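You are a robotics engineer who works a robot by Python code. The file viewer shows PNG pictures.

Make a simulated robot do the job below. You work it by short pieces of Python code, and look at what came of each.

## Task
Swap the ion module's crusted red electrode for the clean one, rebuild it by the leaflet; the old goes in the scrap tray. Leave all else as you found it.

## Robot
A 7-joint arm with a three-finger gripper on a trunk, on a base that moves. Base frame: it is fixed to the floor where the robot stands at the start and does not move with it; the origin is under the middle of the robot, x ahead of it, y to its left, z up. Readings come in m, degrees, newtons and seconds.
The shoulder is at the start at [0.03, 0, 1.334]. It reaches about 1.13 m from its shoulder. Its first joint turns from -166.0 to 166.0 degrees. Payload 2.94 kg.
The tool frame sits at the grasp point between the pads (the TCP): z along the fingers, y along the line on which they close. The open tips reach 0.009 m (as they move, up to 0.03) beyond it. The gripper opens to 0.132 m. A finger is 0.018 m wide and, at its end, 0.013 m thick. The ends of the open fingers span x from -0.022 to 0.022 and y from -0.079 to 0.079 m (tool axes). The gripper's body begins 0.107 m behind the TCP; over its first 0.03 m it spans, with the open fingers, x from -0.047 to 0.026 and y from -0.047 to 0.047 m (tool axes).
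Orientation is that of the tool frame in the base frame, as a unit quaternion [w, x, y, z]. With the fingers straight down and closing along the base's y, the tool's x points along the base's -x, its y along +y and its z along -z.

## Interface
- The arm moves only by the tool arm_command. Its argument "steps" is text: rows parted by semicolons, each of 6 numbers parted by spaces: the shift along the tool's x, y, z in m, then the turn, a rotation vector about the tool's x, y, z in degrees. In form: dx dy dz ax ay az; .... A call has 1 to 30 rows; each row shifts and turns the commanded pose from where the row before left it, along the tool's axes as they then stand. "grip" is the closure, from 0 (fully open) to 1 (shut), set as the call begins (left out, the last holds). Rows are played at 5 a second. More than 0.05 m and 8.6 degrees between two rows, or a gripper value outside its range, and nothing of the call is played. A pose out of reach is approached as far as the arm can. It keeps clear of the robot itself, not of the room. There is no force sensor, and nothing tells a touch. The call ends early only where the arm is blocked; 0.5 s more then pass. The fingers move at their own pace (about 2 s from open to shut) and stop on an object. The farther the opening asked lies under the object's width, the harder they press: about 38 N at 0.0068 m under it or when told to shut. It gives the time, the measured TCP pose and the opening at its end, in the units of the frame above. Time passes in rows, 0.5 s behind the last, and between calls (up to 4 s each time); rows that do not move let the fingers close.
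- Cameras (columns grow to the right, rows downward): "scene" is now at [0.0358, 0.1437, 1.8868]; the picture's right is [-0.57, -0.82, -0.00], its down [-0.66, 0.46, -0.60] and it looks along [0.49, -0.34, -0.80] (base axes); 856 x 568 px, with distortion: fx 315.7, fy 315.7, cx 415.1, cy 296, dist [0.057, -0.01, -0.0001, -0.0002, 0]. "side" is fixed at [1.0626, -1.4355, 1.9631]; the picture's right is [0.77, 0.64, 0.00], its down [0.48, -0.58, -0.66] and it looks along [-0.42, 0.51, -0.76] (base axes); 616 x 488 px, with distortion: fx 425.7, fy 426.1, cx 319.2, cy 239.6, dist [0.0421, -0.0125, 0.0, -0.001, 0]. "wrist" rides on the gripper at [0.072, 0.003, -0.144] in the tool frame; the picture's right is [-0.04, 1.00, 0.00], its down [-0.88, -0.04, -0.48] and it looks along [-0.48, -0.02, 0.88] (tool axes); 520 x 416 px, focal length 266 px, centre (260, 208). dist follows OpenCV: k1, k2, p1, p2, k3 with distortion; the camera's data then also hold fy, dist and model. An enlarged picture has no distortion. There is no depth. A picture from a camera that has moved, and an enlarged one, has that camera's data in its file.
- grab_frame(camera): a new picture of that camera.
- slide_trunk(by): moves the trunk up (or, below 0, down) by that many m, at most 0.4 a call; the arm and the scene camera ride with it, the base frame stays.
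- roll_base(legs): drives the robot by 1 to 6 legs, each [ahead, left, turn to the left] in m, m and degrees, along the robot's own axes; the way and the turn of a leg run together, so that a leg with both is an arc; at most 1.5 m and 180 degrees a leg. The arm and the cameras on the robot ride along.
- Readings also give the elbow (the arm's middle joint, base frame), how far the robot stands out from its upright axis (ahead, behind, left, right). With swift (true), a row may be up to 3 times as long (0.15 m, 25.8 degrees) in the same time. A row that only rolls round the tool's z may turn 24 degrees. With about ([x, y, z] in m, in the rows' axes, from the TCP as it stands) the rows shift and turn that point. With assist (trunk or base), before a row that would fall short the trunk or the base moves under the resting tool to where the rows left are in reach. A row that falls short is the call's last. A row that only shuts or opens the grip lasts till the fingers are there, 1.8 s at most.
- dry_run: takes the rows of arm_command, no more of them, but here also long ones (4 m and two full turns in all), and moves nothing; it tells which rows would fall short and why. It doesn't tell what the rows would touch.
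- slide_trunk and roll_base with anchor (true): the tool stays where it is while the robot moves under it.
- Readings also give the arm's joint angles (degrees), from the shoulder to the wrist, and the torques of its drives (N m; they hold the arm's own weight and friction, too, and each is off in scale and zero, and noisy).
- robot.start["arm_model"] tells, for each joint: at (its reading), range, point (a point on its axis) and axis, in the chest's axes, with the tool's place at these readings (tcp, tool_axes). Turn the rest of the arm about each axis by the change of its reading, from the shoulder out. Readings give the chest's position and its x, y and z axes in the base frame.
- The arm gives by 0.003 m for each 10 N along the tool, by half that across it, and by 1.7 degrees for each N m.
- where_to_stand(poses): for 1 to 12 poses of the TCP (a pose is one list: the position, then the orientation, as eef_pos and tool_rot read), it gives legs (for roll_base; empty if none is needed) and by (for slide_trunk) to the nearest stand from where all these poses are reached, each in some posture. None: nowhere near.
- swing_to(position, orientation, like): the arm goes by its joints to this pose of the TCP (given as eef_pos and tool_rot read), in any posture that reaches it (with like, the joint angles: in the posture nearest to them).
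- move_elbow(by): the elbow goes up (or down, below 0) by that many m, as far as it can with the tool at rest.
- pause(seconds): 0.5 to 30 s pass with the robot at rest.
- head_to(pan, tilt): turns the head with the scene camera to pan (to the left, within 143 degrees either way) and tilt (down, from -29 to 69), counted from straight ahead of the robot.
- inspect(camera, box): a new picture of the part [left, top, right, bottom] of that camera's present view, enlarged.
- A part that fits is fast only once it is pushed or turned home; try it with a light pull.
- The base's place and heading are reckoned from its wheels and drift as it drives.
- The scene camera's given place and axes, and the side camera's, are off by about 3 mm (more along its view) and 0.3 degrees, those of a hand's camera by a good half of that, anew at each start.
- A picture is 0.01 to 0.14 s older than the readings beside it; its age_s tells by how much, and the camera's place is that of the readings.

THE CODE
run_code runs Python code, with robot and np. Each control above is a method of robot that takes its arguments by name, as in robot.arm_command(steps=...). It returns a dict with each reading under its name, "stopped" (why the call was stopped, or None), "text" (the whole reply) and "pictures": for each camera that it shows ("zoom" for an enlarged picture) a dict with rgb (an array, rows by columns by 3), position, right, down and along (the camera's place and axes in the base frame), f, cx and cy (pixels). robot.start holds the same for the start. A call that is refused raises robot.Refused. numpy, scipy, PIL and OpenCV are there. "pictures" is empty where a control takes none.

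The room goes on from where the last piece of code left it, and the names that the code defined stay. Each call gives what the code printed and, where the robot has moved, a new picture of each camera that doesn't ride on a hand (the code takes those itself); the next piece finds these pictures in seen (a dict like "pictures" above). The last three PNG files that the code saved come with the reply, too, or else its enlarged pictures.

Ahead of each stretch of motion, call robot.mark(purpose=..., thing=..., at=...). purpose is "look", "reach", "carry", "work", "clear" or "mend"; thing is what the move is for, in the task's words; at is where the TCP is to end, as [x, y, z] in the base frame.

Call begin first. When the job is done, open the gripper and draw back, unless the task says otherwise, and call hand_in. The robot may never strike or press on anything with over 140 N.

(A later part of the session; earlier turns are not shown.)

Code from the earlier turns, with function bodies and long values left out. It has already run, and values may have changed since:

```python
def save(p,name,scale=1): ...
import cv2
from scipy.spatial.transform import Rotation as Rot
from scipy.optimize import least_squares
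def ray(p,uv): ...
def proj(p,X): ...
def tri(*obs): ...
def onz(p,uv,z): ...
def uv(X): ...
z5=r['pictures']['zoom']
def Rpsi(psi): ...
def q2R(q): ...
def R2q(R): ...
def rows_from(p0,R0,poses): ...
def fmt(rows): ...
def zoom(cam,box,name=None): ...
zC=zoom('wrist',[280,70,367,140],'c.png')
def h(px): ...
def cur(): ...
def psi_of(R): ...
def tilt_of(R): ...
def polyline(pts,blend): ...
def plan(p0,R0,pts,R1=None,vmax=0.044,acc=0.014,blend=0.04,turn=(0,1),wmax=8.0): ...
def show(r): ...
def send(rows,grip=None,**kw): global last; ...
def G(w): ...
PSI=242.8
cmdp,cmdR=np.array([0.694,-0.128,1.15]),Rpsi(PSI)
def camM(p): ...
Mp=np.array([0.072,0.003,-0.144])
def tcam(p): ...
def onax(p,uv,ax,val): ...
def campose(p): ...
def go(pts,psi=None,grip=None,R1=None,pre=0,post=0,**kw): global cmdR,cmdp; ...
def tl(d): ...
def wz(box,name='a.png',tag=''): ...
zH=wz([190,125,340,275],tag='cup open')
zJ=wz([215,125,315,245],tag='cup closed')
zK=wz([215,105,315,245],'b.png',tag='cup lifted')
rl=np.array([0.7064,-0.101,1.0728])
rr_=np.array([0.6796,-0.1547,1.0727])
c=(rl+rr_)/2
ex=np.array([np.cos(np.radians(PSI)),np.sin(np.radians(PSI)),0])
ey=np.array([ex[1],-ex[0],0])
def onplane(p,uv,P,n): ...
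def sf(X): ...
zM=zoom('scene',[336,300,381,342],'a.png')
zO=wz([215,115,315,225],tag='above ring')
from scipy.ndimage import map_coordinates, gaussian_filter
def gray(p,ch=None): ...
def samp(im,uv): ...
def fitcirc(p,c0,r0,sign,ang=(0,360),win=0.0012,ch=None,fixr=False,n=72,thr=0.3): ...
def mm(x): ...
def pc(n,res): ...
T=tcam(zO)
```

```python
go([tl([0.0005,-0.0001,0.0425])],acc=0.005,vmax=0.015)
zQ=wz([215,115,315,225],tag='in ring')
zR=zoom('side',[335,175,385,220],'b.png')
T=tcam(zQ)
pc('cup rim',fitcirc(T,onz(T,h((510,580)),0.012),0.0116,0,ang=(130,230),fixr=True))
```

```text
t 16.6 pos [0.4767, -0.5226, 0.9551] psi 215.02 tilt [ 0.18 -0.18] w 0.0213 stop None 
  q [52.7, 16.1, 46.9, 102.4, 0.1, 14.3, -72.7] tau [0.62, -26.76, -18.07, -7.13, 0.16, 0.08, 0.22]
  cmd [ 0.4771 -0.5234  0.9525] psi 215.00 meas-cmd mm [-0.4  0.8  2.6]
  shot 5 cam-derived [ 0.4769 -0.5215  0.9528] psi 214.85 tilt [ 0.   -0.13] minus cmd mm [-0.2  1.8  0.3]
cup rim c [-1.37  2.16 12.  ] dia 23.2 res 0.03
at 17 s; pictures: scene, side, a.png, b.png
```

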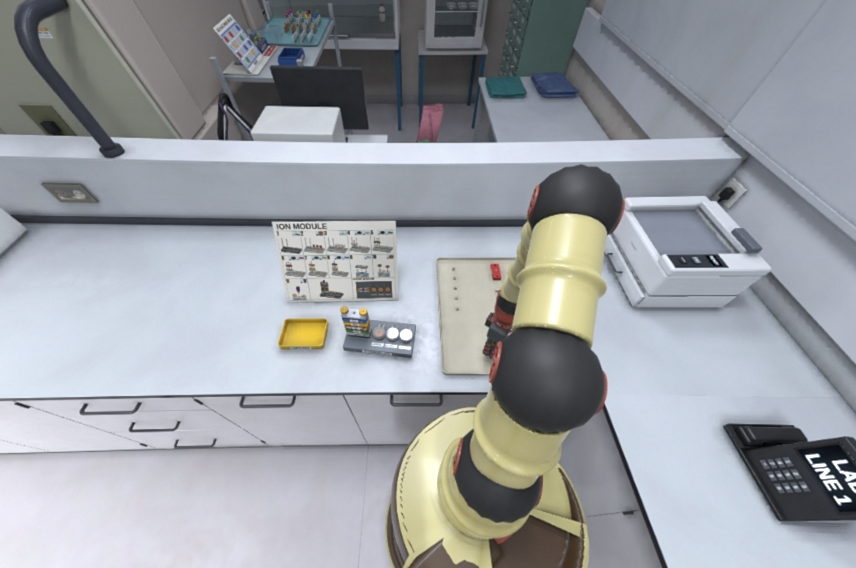

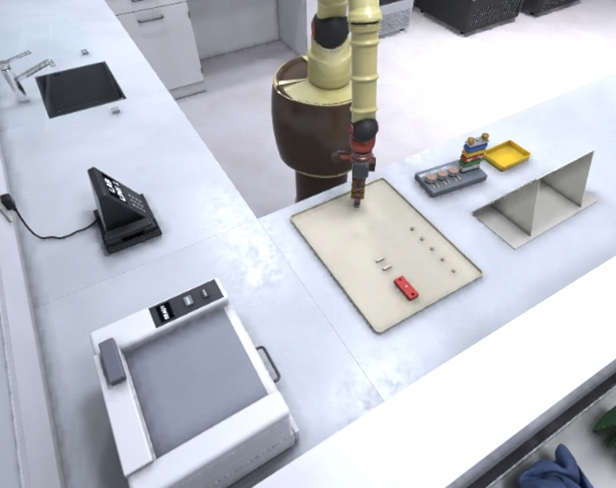

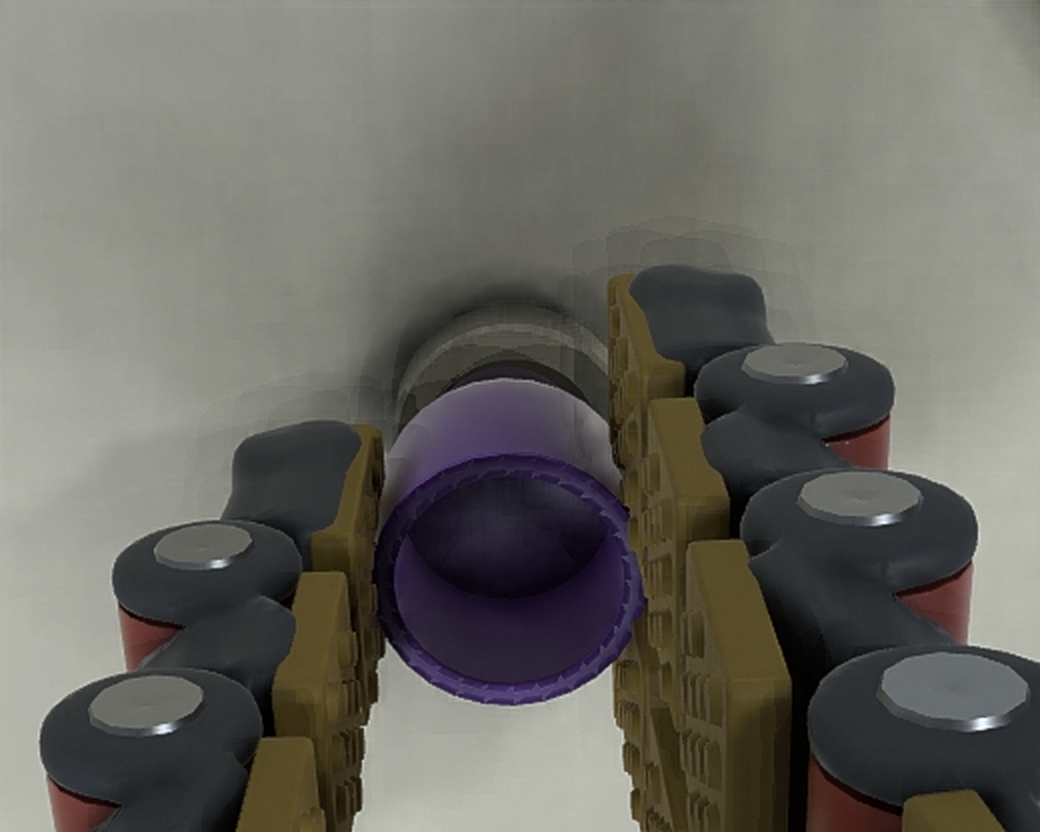

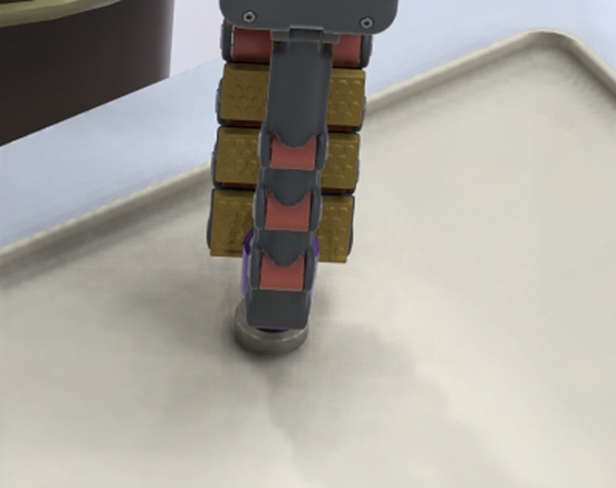

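```python
robot.mark(purpose='clear',thing='purple cup',at=list(tl([0,0,-0.04])))
cup_rest=(cmdp.copy(),cmdR.copy())
send([np.zeros(6)],grip=G(0.036))
zS=wz([215,115,315,225],tag='cup released')
T=tcam(zS)
pc('cup rim',fitcirc(T,onz(T,h((510,580)),0.012),0.0116,0,ang=(100,260),fixr=True))
# heights from the scene view, referred to the right rod's tip
tip=onz(zM,(502,142),1.0727); cM=tip-ex*0.03
def sM(X): return mm([(X-cM)@ex,(X-cM)@ey,X[2]])
for n,px,off in [('spigot top',(379.5,152),0),('spigot foot front',(382,184.5),0.0037),('nut top front',(498,199),0.0122),('nut low front',(499,218),0.0122),('nut top back',(508,107),-0.0122),('plate top front',(370,236),0.0155),('plate bot front',(371,251),0.0155)]:
    print(n,sM(onplane(zM,px,cM+ey*off,ey)))
T=tcam(zH)
for z in (0.034,0.036,0.038):
    pc('nutR hole',fitcirc(T,onz(T,h((500,73)),z),0.003,+1,win=0.0006)); pc('nutL hole',fitcirc(T,onz(T,h((518,504)),z),0.003,+1,win=0.0006,ang=(-100,100)))
```

```text
t 17.4 pos [0.4761, -0.523, 0.9535] psi 214.80 tilt [ 0.03 -0.11] w 0.0355 stop None 
  q [52.7, 16.0, 46.8, 102.4, 0.0, 14.4, -72.7] tau [-0.39, -26.89, -18.1, -7.79, 0.02, 0.11, 0.22]
  shot 6 cam-derived [ 0.4762 -0.5216  0.9533] psi 214.85 tilt [-0.07 -0.1 ] minus cmd mm [-0.9  1.8  0.8]
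cup rim c [-0.4   2.56 12.  ] dia 23.2 res 0.02
spigot top [  -0.28    0.   1062.61]
spigot foot front [   0.03    3.7  1054.61]
nut top front [  31.25   12.2  1067.6 ]
nut low front [  30.44   12.2  1059.51]
nut top back [  28.1   -12.2  1068.94]
plate top front [  -0.48   15.5  1050.58]
plate bot front [  -1.26   15.5  1044.  ]
nutR hole c [28.31  2.03 34.  ] dia 6.65 res 0.04
nutL hole c [-31.63   2.13  34.  ] dia 6.79 res 0.06
nutR hole c [27.82  2.02 36.  ] dia 6.73 res 0.04
nutL hole c [-32.79   2.12  36.  ] dia 6.86 res 0.06
nutR hole c [27.33  2.01 38.  ] dia 6.8 res 0.04
nutL hole c [-33.95   2.11  38.  ] dia 6.94 res 0.07
at 17 s; pictures: scene, side, a.png
```

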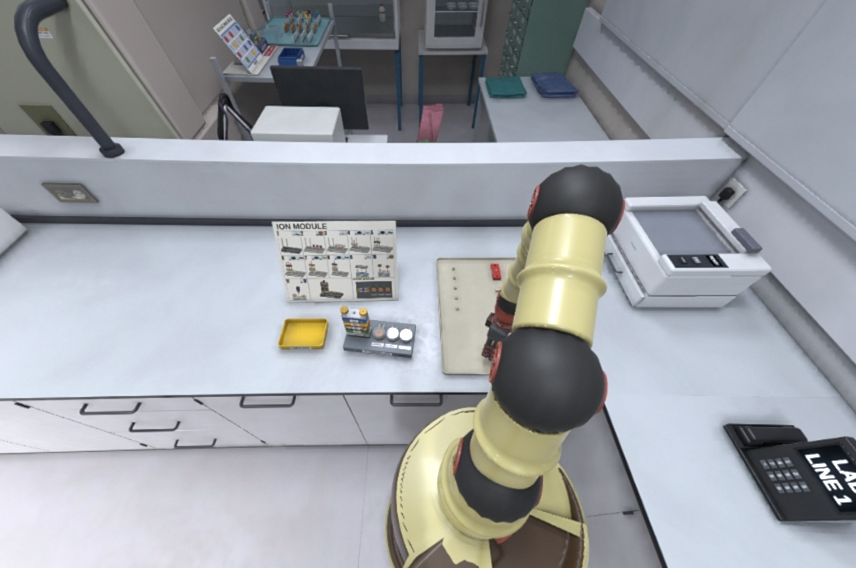

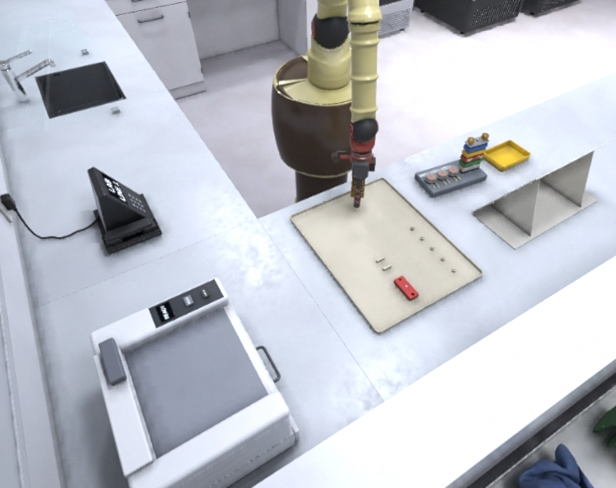

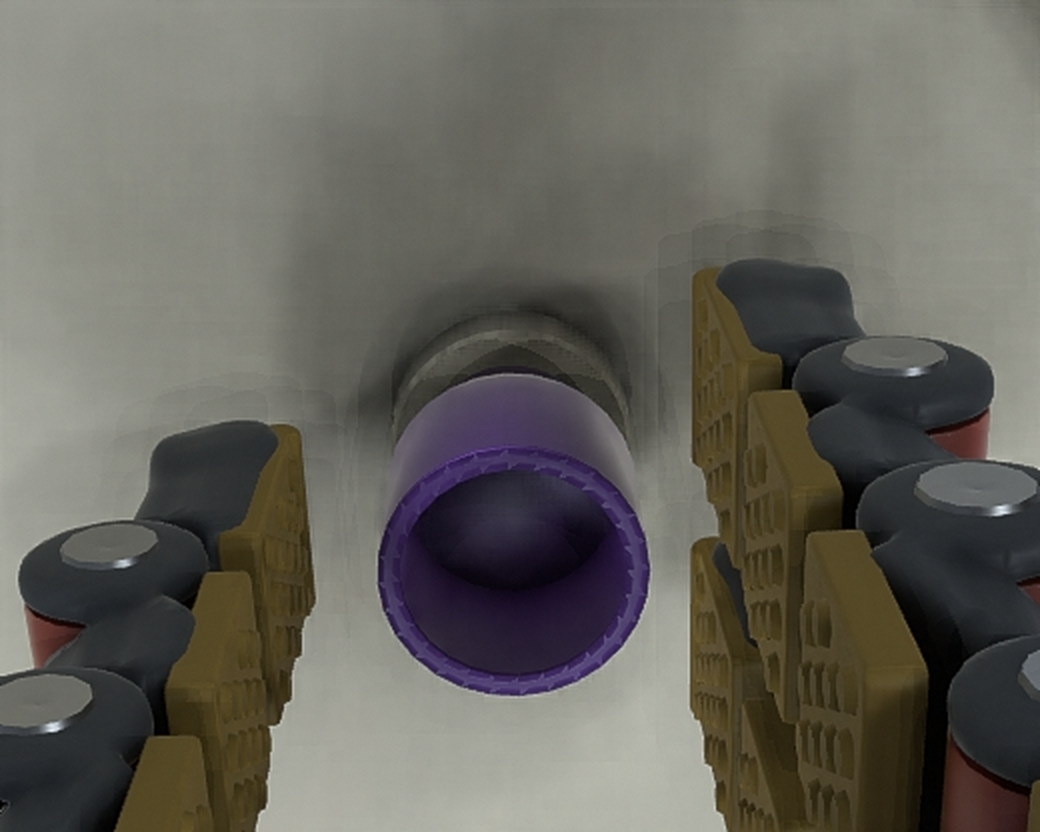

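```python
cmdpsi=215.0
def plan2(p0,psi0,pts,psi1,vmax=0.044,acc=0.014,blend=0.04,turn=(0,1),wmax=8.4):
    P,s=polyline([p0]+list(pts),blend); L=s[-1]
    for n in range(1,61):
        k=np.arange(1,n+1); w=np.minimum(np.minimum(k,n+1-k)*acc,vmax)
        if w.sum()<L-1e-9: continue
        f=np.cumsum(w)/w.sum()
        # the turn is spread evenly over the rows that lie inside the span 'turn'
        f0=np.r_[0,f[:-1]]; act=((f0>=turn[0]-1e-9)&(f<=turn[1]+1e-9)).astype(float)
        if abs(psi1-psi0)>1e-9:
            idx=np.nonzero(act)[0]
            if len(idx)==0: continue
            if len(idx)>3: act[idx[0]]=act[idx[-1]]=0.5
            g=np.cumsum(act)/act.sum()
            if abs(psi1-psi0)/act.sum()>wmax: continue
        else: g=f
        return [(np.array([np.interp(x*L,s,P[:,j]) for j in range(3)]),Rpsi(psi0+y*(psi1-psi0))) for x,y in zip(f,g)]
    raise Exception('too long')
def go(pts,psi=None,grip=None,pre=0,post=0,**kw):
    global cmdp,cmdR,cmdpsi
    if psi is None: psi=cmdpsi
    poses=plan2(cmdp,cmdpsi,pts,psi,**kw)
    rows=[np.zeros(6)]*pre+rows_from(cmdp,cmdR,poses)+[np.zeros(6)]*post
    r=send(rows,grip=grip); cmdp,cmdR=poses[-1]; cmdpsi=psi
    print('  rows',len(rows),'cmd',cmdp,'psi %.2f'%psi,'meas-cmd mm',((np.array(r['eef_pos'])-cmdp)*1000).round(1))
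    return r
robot.mark(purpose='reach',thing='right thumb nut',at=[0.6818,-0.1551,1.092])
go([tl([0,0,-0.07]),[0.66,-0.19,1.135],[0.6818,-0.1551,1.115]],psi=31.5,turn=(0.04,1),blend=0.05)
zT=wz([200,115,330,235],tag='above nut R')
zU=zoom('side',[452,105,502,160],'b.png')
zV=zoom('scene',[330,285,390,335],'c.png')
```

```text
t 23.4 pos [0.6803, -0.1526, 1.1168] psi 31.69 tilt [0.08 0.14] w 0.0355 stop None 
  q [4.0, 14.3, 32.4, 92.5, 0.2, 40.4, 159.2] tau [0.07, -29.98, -20.99, -14.81, 0.12, -0.03, 0.29]
  rows 25 cmd [ 0.6818 -0.1551  1.115 ] psi 31.50 meas-cmd mm [-1.5  2.5  1.8]
  shot 7 cam-derived [ 0.6802 -0.1518  1.1165] psi 31.75 tilt [0.21 0.15] minus cmd mm [-1.6  3.3  1.5]
at 23 s; pictures: scene, side, a.png, b.png, c.png
```

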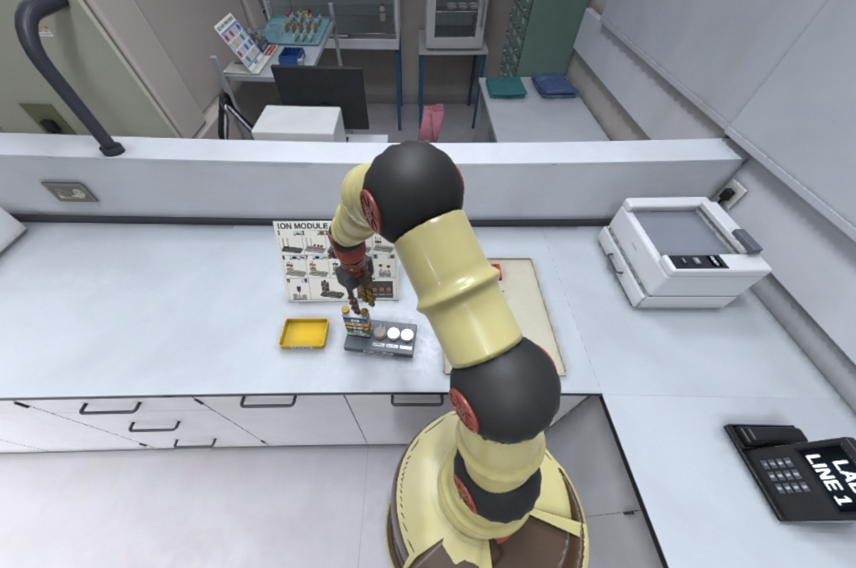

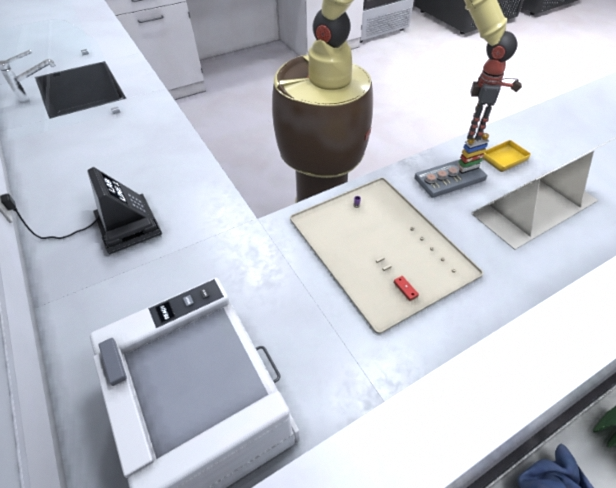

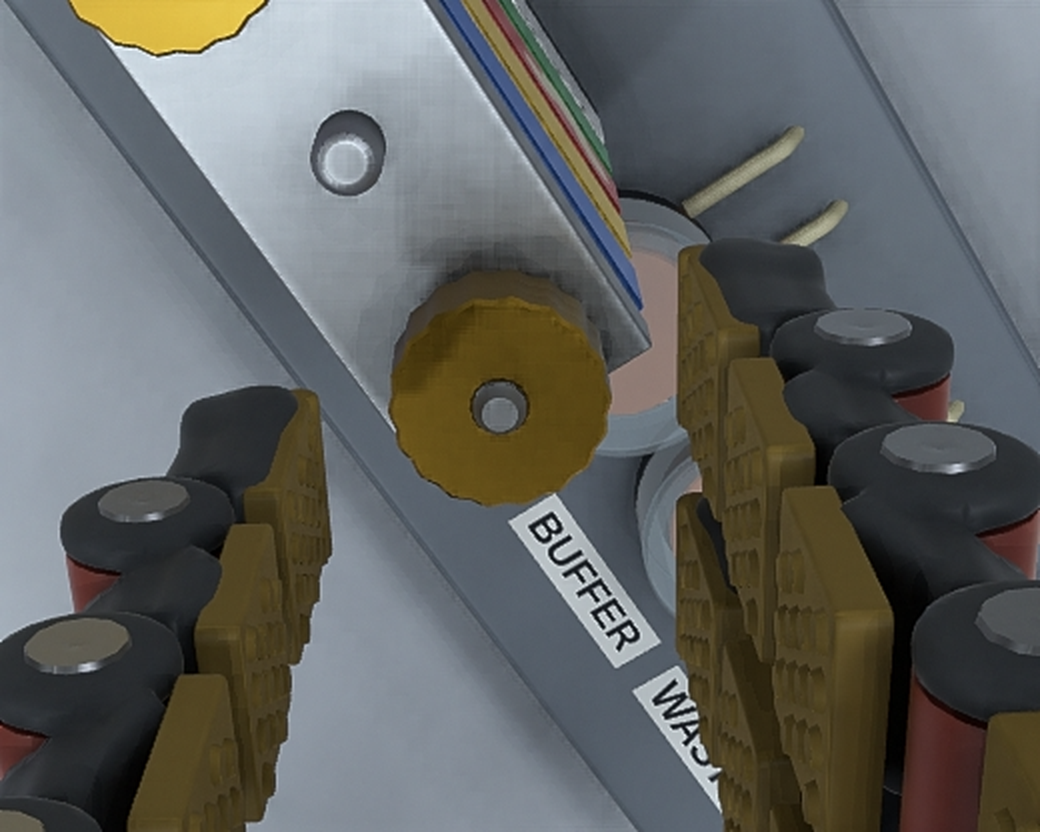

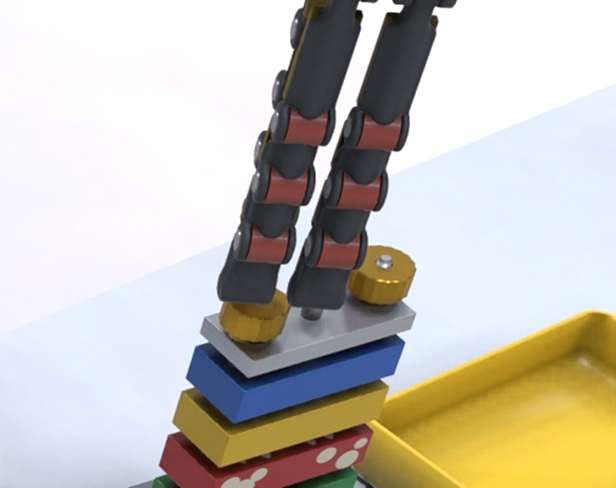

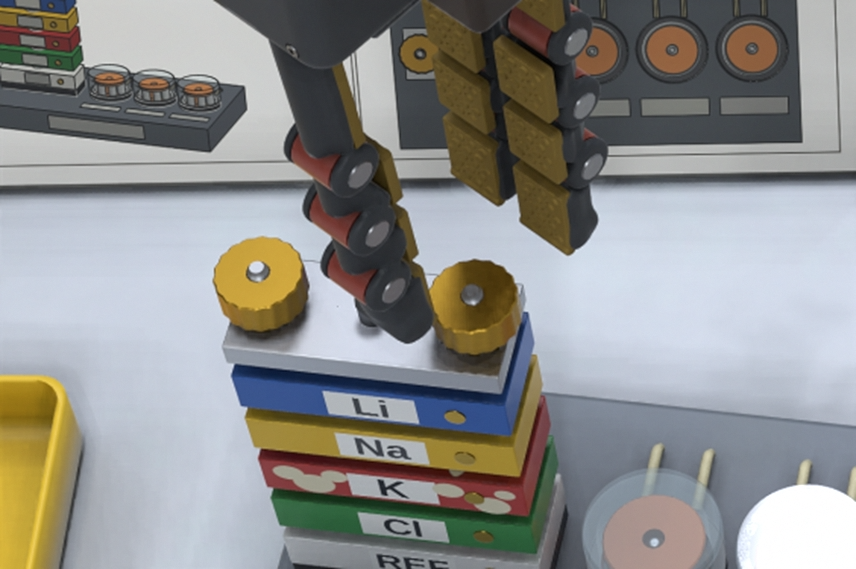

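```python
Pt,Rt=campose(zT)
def tf(X): return mm(Rt.T@(X-Pt))
pts={'rod':((499.5,413),(470.5,291.5)),'nut centre':((500,404),(474,300)),'f1 inner':((678,425),(499,205)),'f2 inner':((678,497),(520,221)),'f2 outer':((677,662),(569,254)),'plate corner':((651,346),(524,286))}
for k,(a,b) in pts.items():
    X,e=tri((zT,h(a)),(zV,b)); print(k,tf(X),mm(e))
T=tcam(zT)
for z in (0.045,0.047,0.049):
    pc('nut hole',fitcirc(T,onz(T,h((500,406)),z),0.0033,+1,win=0.0006)); pc('nut rim',fitcirc(T,onz(T,h((500,404)),z),0.0118,0,ang=(50,310)))
for z in (0.052,0.054,0.056): print('spigot top',mm(onz(T,h((346,160.5)),z)))
for z in (0.062,0.064): pc('spigot foot',fitcirc(T,onz(T,h((349,146)),z),0.004,+1,ang=(-80,80),win=0.0006))
```

```text
rod [-1.39  0.84 44.54] [0.57 0.57]
nut centre [-1.88  0.96 48.43] [0.51 0.51]
f1 inner [ 2.99 18.97 27.69] [0.26 0.26]
f2 inner [-4.95 18.96 28.05] [0.36 0.36]
f2 outer [-23.46  18.82  26.78] [0.39 0.39]
plate corner [-1.13 18.96 63.07] [0.38 0.38]
nut hole c [-1.08  1.42 45.  ] dia 6.63 res 0.05
nut rim c [-0.64  1.36 45.  ] dia 24.32 res 0.17
nut hole c [-1.86  1.41 47.  ] dia 6.7 res 0.05
nut rim c [-1.42  1.36 47.  ] dia 24.55 res 0.18
nut hole c [-2.63  1.39 49.  ] dia 6.77 res 0.06
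nut rim c [-2.2   1.34 49.  ] dia 24.78 res 0.18
spigot top [ 24.6  -13.81  52.  ]
spigot top [ 24.12 -13.98  54.  ]
spigot top [ 23.63 -14.15  56.  ]
spigot foot c [ 23.73 -14.05  62.  ] dia 7.89 res 0.02
spigot foot c [ 23.26 -14.22  64.  ] dia 7.97 res 0.02
at 23 s; pictures: none, as the robot has not moved
```

```python
go([tl([-0.0006,-0.0007,0.0245])],acc=0.005,vmax=0.012)
zW=wz([200,115,330,235],tag='at nut R open')
T=tcam(zW)
def nutfit(p,z,guess=(-0.0014,0.002)):
    T=tcam(p)
    c,r,e=fitcirc(T,[guess[0],guess[1],z],0.0122,0,ang=(125,235),win=0.002,fixr=True)
    a=fitcirc(T,c,0.00335,+1,win=0.0012)
    pc('nut hole',a); return a
nutfit(zW,0.023)
```

```text
t 24.6 pos [0.6781, -0.1528, 1.0915] psi 31.91 tilt [0.08 0.14] w 0.0355 stop None 
  q [3.9, 16.0, 33.7, 92.3, 0.1, 37.7, 159.3] tau [-1.11, -30.33, -20.85, -13.53, 0.08, -0.01, 0.22]
  rows 4 cmd [ 0.6809 -0.1548  1.0905] psi 31.50 meas-cmd mm [-2.8  2.   1. ]
  shot 8 cam-derived [ 0.6796 -0.1512  1.091 ] psi 31.74 tilt [0.17 0.08] minus cmd mm [-1.3  3.6  0.5]
nut hole c [-1.08  2.12 23.  ] dia 6.75 res 0.05
at 25 s; pictures: scene, side, a.png
```

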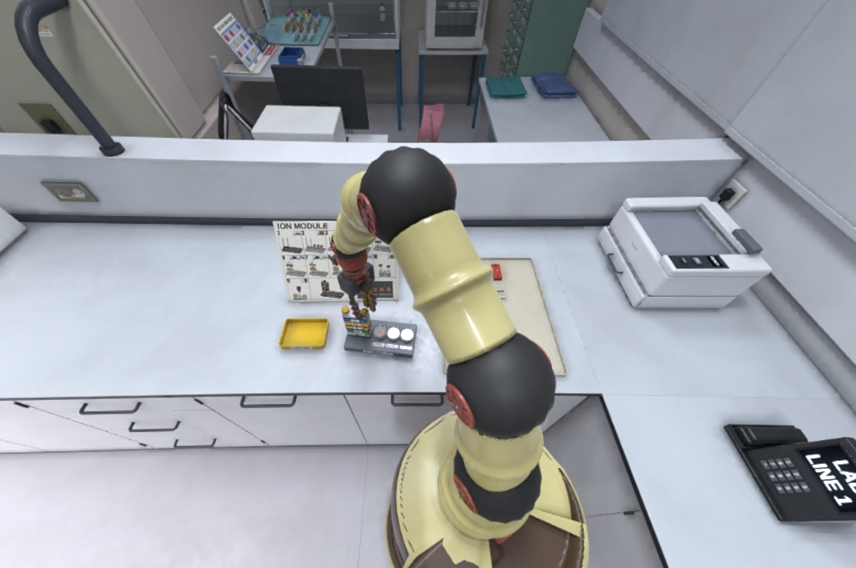

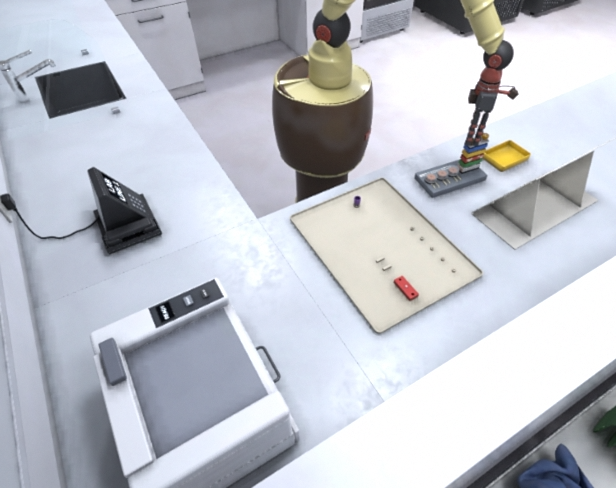

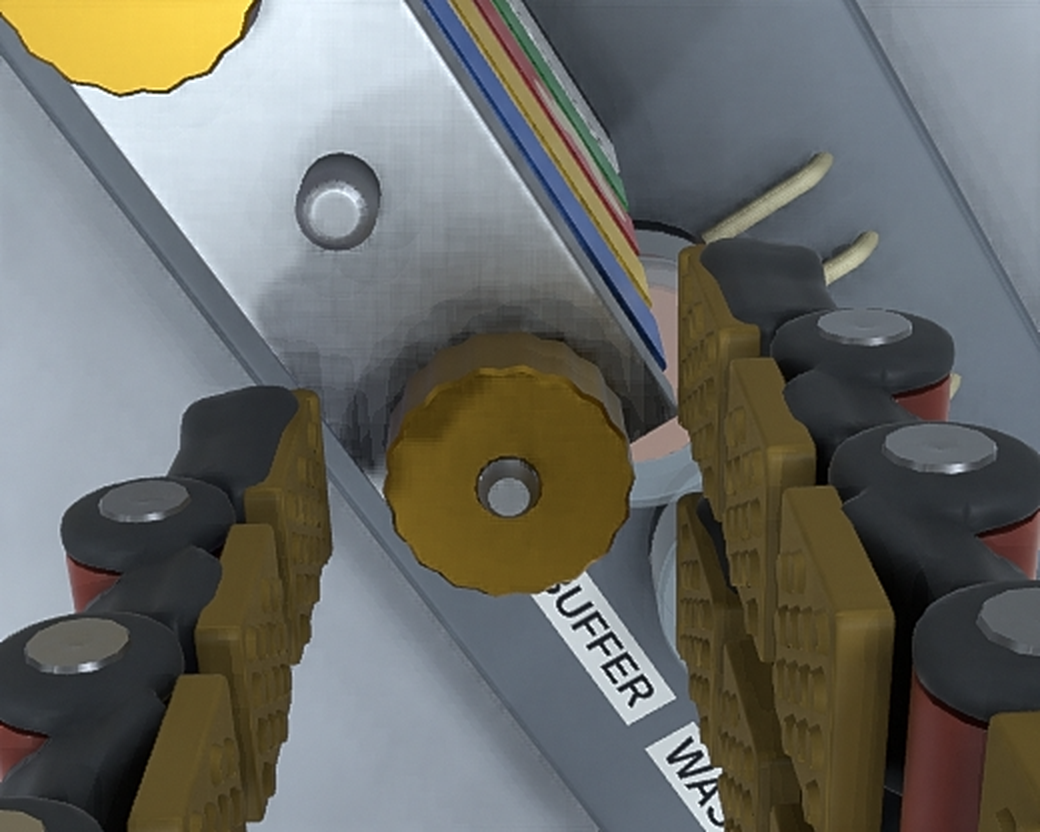

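```python
def roll_rows(d,step=22.0):
    n=int(np.ceil(abs(d)/step-1e-9))+1; w=np.ones(n); w[0]=w[-1]=0.5
    return [np.array([0,0,0,0,0,-d*x/w.sum()]) for x in w]
def rowsgo(rows,grip=None):
    global cmdp,cmdR,cmdpsi
    r=send(rows,grip=grip)
    for x in rows:
        cmdp=cmdp+cmdR@x[:3]; cmdpsi-=x[5]; cmdR=cmdR@Rot.from_rotvec(x[3:],degrees=True).as_matrix()
    print('  rows',len(rows),'cmd',cmdp,'psi %.2f'%cmdpsi,'meas-cmd mm',((np.array(r['eef_pos'])-cmdp)*1000).round(1),'dpsi %.2f'%((psi_of(q2R(r['tool_rot']))-cmdpsi+180)%360-180))
    return r
def Z(dz,dx=0,dy=0): return np.array([dx,dy,dz,0,0,0.])
nutR_pick=(cmdp.copy(),cmdpsi)
robot.mark(purpose='work',thing='right thumb nut',at=list(cmdp))
ref_side=zoom('side',[410,110,513,200])
send([Z(0)],grip=G(0.015))
zX=wz([200,115,330,235],tag='nut R closed'); nutfit(zX,0.023)
rowsgo(roll_rows(60,15))
zY=wz([200,115,330,235],'b.png',tag='nut R 60'); nutfit(zY,0.023)
zZ=zoom('side',[410,110,513,200],'c.png')
def shift(a,b,box):
    x0,y0,x1,y1=box
    A=cv2.cvtColor(a['rgb'],cv2.COLOR_RGB2GRAY).astype(np.float32)[y0:y1,x0:x1]; B=cv2.cvtColor(b['rgb'],cv2.COLOR_RGB2GRAY).astype(np.float32)[y0:y1,x0:x1]
    return np.round(cv2.phaseCorrelate(A,B,cv2.createHanningWindow((x1-x0,y1-y0),cv2.CV_32F))[0],2)
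print(shift(ref_side,zZ,(20,300,250,480)))
```

```text
t 26.1 pos [0.6797, -0.1519, 1.0908] psi 31.58 tilt [0.08 0.14] w 0.0232 stop None 
  q [3.9, 16.0, 33.6, 92.2, 0.2, 37.9, 159.3] tau [0.6, -28.94, -19.69, -12.08, -0.05, 0.68, 0.07]
  shot 9 cam-derived [ 0.6797 -0.151   1.0916] psi 31.71 tilt [0.17 0.13] minus cmd mm [-1.2  3.9  1.1]
nut hole c [-1.52  1.89 23.  ] dia 6.74 res 0.03
t 27.5 pos [0.6798, -0.1539, 1.0923] psi 91.62 tilt [0. 0.] w 0.0227 stop None 
  q [4.0, 16.1, 33.6, 92.1, -0.1, 37.9, 99.4] tau [-1.09, -28.38, -19.89, -13.56, 0.2, 0.61, 0.06]
  rows 5 cmd [ 0.6809 -0.1548  1.0905] psi 91.50 meas-cmd mm [-1.1  0.9  1.8] dpsi 0.12
  shot 10 cam-derived [ 0.6808 -0.1502  1.0904] psi 91.76 tilt [-0.04  0.17] minus cmd mm [-0.1  4.6 -0.1]
nut hole c [-1.02  1.   23.  ] dia 5.76 res 0.09
[ 0.02 -0.03]
at 27 s; pictures: scene, side, a.png, b.png, c.png
```

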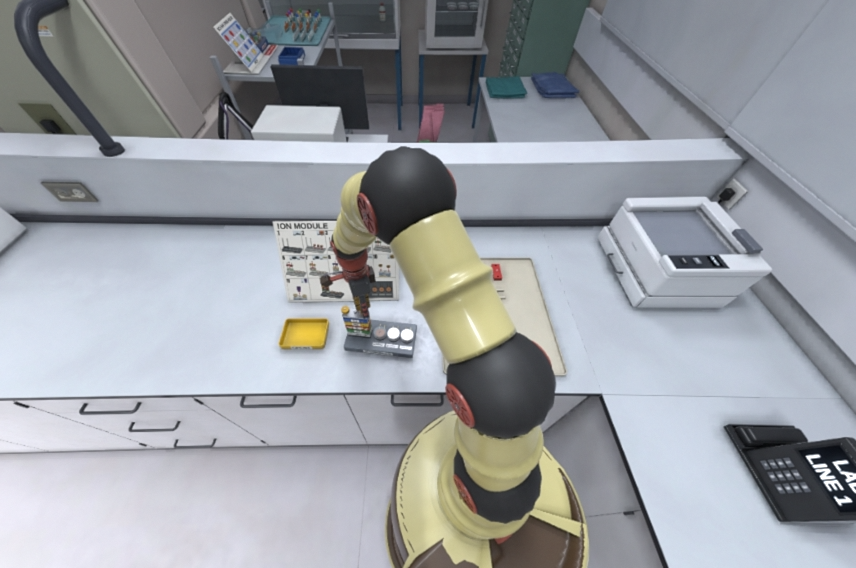

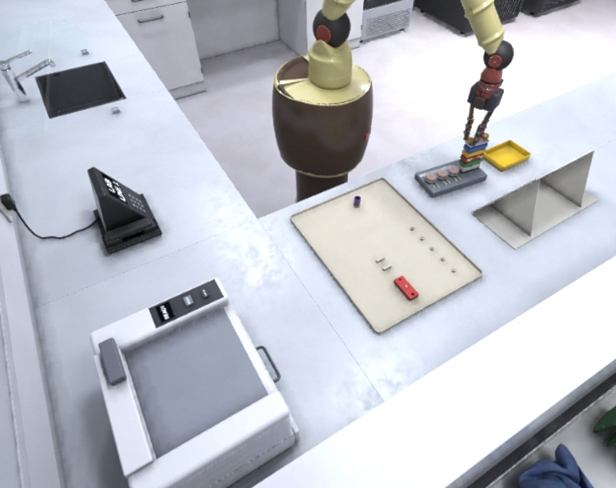

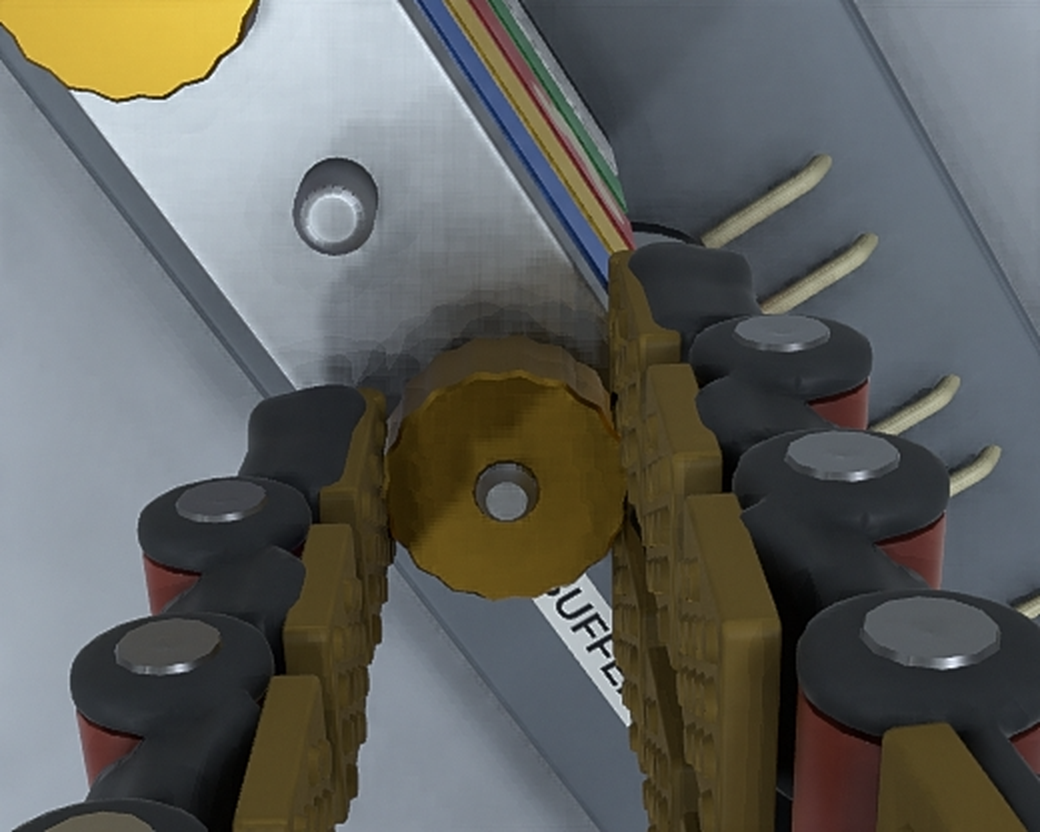

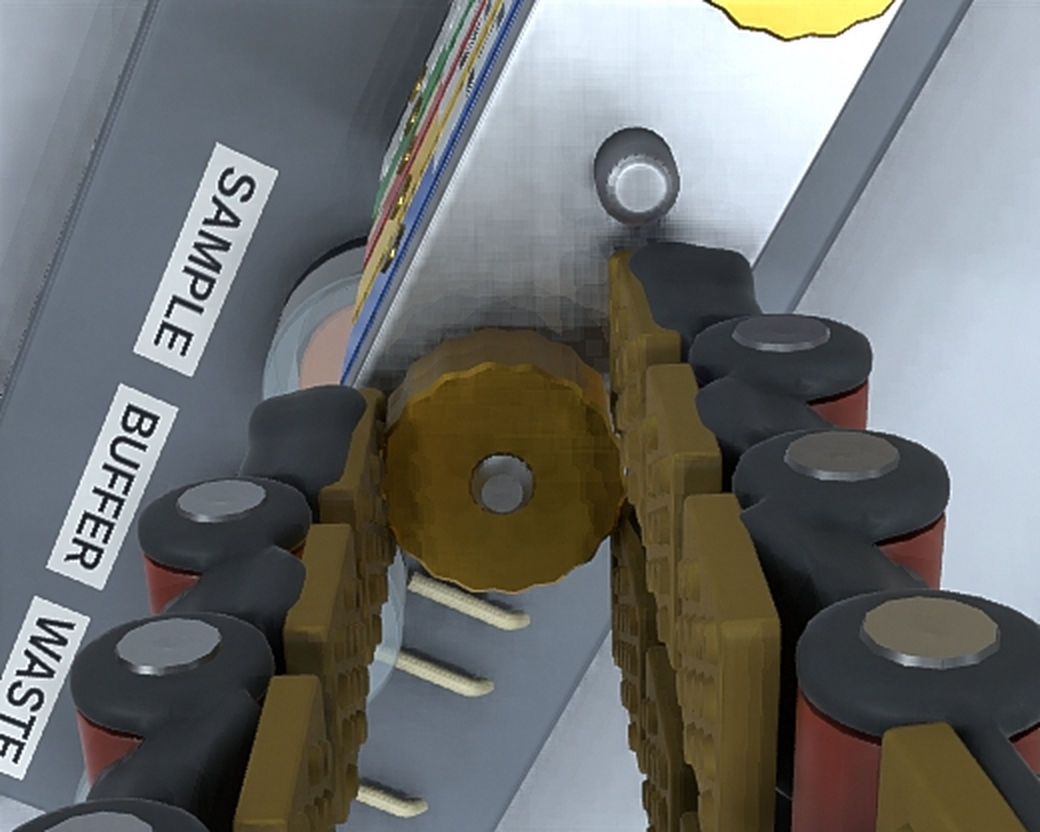

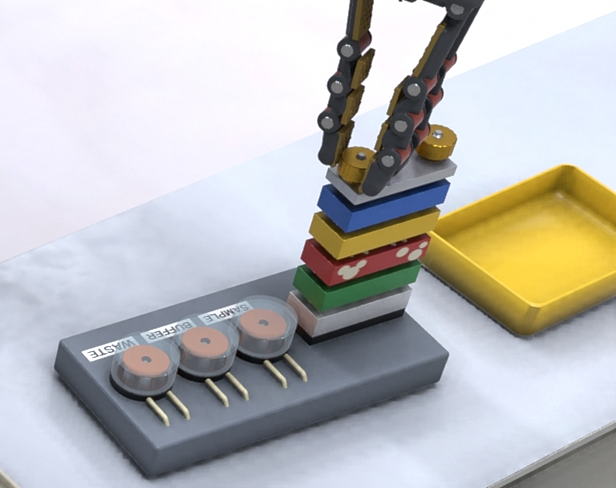

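```python
rr=roll_rows(260,22); rr=rr[:6]+[Z(-0.0008)+np.array([0,0,0,0,0,0])]+rr[6:]
# lift while rolling slowly, so that the turn does not stop
rr=roll_rows(252,22); rr.insert(6,np.array([0,0,-0.001,0,0,-8.0]))
rowsgo(rr)
z=wz([200,115,330,235],'a.png',tag='nut R 320'); zz=wz([243,163,287,207],'b.png')
zZ=zoom('side',[452,115,502,160],'c.png')
```

```text
t 30.8 pos [0.6779, -0.153, 1.0921] psi 351.74 tilt [ 0. -0.] w 0.023 stop None 
  q [3.9, 15.8, 33.7, 92.3, 0.2, 37.9, -160.8] tau [1.42, -30.53, -21.18, -15.66, -0.07, 0.15, 0.22]
  rows 14 cmd [ 0.6809 -0.1548  1.0915] psi 351.50 meas-cmd mm [-3.   1.8  0.6] dpsi 0.24
  shot 11 cam-derived [ 0.6787 -0.152   1.0921] psi 351.68 tilt [0.09 0.1 ] minus cmd mm [-2.2  2.8  0.6]
  shot 12 cam-derived [ 0.6787 -0.152   1.0921] psi 351.68 tilt [0.09 0.1 ] minus cmd mm [-2.2  2.8  0.6]
at 31 s; pictures: scene, side, a.png, b.png, c.png
```

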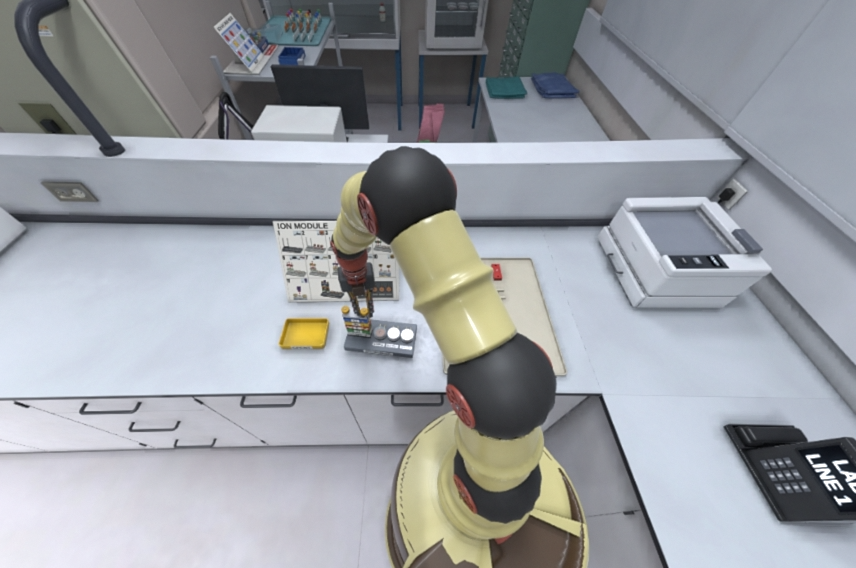

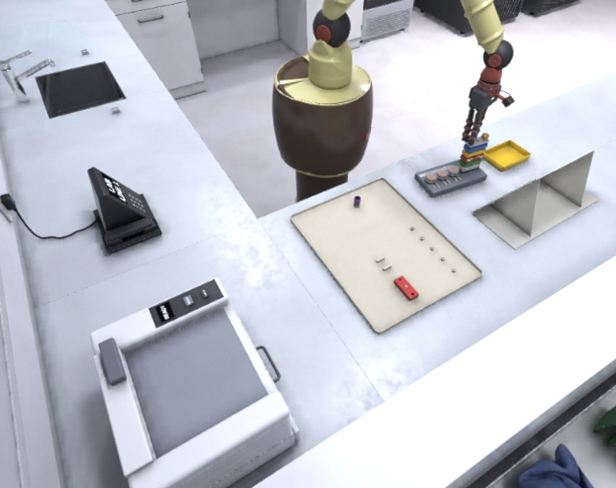

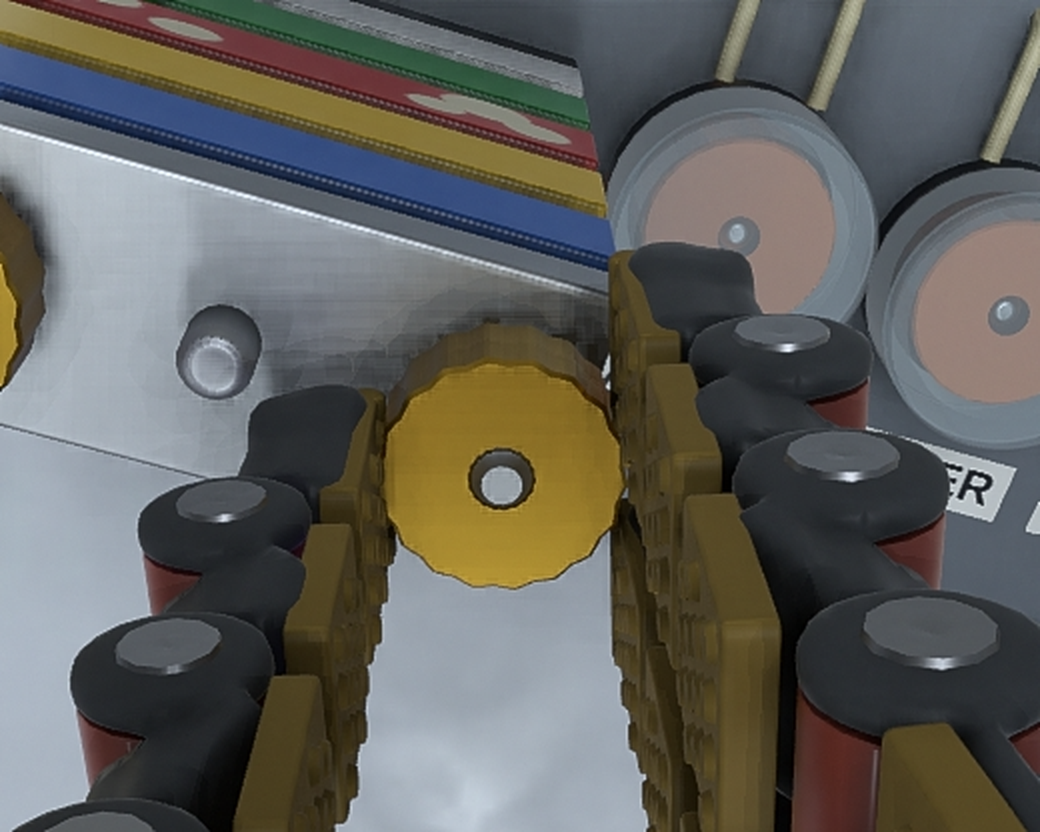

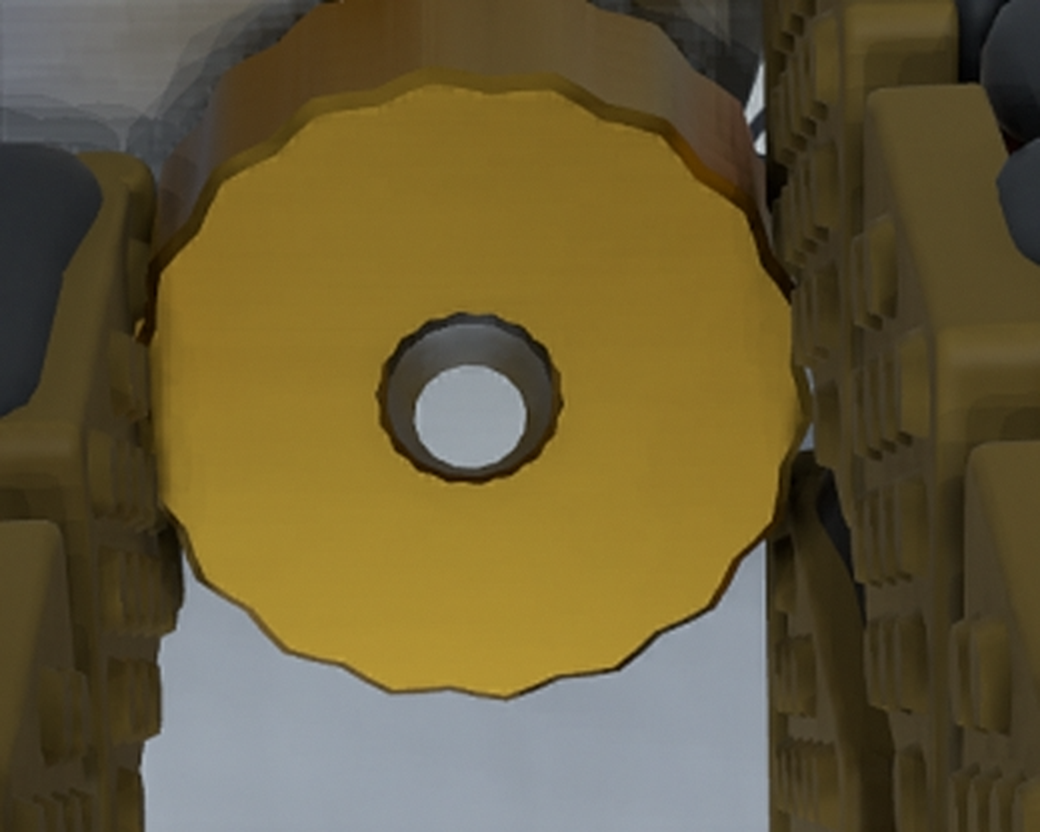

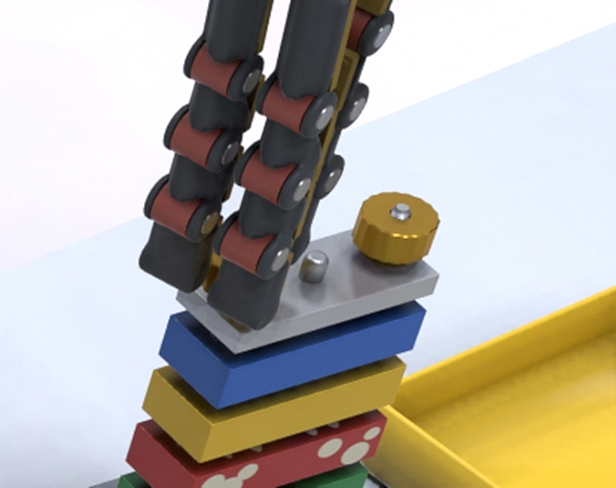

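```python
def protr(p,z=0.023,guess=(-0.001,0.0015),verbose=True):
    T=tcam(p)
    hc=fitcirc(T,[guess[0],guess[1],z],0.0034,+1,win=0.0012,ch=(1,0,-1))
    hc=fitcirc(T,hc[0],0.0034,+1,win=0.0005,ch=(1,0,-1))
    best=None
    for d in (-0.0008,0,0.0008):
        t=fitcirc(T,hc[0]+[d,0,0],0.00205,-1,win=0.0005,ch=(0,0,1))
        sc=t[2]+abs(t[1]-0.00205)
        if best is None or sc<best[0]: best=(sc,t)
    t=best[1]; slope=(Mp[0]-hc[0][0])/(z-Mp[2])
    pr=(hc[0][0]-t[0][0])/slope
    if verbose: print('hole',mm(hc[0]),mm(2*hc[1]),'tip',mm(t[0]),mm(2*t[1]),'protrusion',mm(pr))
    return pr
for p in (zW,zX,zY,z,zz): protr(p)
protr(zT,0.0475)
```

```text
hole [-1.07  2.11 23.  ] 6.45 tip [-2.15  2.13 23.  ] 4.06 protrusion 2.47
hole [-1.53  1.9  23.  ] 6.44 tip [-2.58  1.9  23.  ] 4.06 protrusion 2.4
hole [-0.7   1.49 23.  ] 6.4 tip [-1.74  1.5  23.  ] 4.01 protrusion 2.39
hole [-0.15  1.46 23.  ] 6.49 tip [-0.87  1.47 23.  ] 4.05 protrusion 1.66
hole [-0.17  1.49 23.  ] 6.63 tip [-0.87  1.48 23.  ] 4.01 protrusion 1.62
hole [-2.1   1.41 47.5 ] 6.36 tip [-3.03  1.38 47.5 ] 3.99 protrusion 2.39
at 31 s; pictures: none, as the robot has not moved
```

```python
rowsgo([Z(-0.001),Z(-0.001)])
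zz=wz([243,163,287,207],'a.png',tag='nut R pull'); protr(zz)
zZ=zoom('side',[410,110,513,200],'c.png'); print(shift(ref_side,zZ,(20,300,250,480)))
```

```text
t 31.3 pos [0.678, -0.153, 1.0922] psi 351.74 tilt [ 0. -0.] w 0.023 stop None 
  q [3.9, 15.8, 33.7, 92.2, 0.2, 38.0, -160.7] tau [0.84, -33.87, -23.96, -17.21, 0.03, -0.07, 0.26]
  rows 2 cmd [ 0.6809 -0.1548  1.0935] psi 351.50 meas-cmd mm [-2.9  1.8 -1.3] dpsi 0.24
  shot 13 cam-derived [ 0.6788 -0.152   1.0922] psi 351.62 tilt [0.03 0.11] minus cmd mm [-2.1  2.8 -1.3]
hole [-0.17  1.5  23.  ] 6.63 tip [-0.88  1.49 23.  ] 4.01 protrusion 1.64
[ 0.01 -0.02]
at 31 s; pictures: scene, side, a.png, c.png
```

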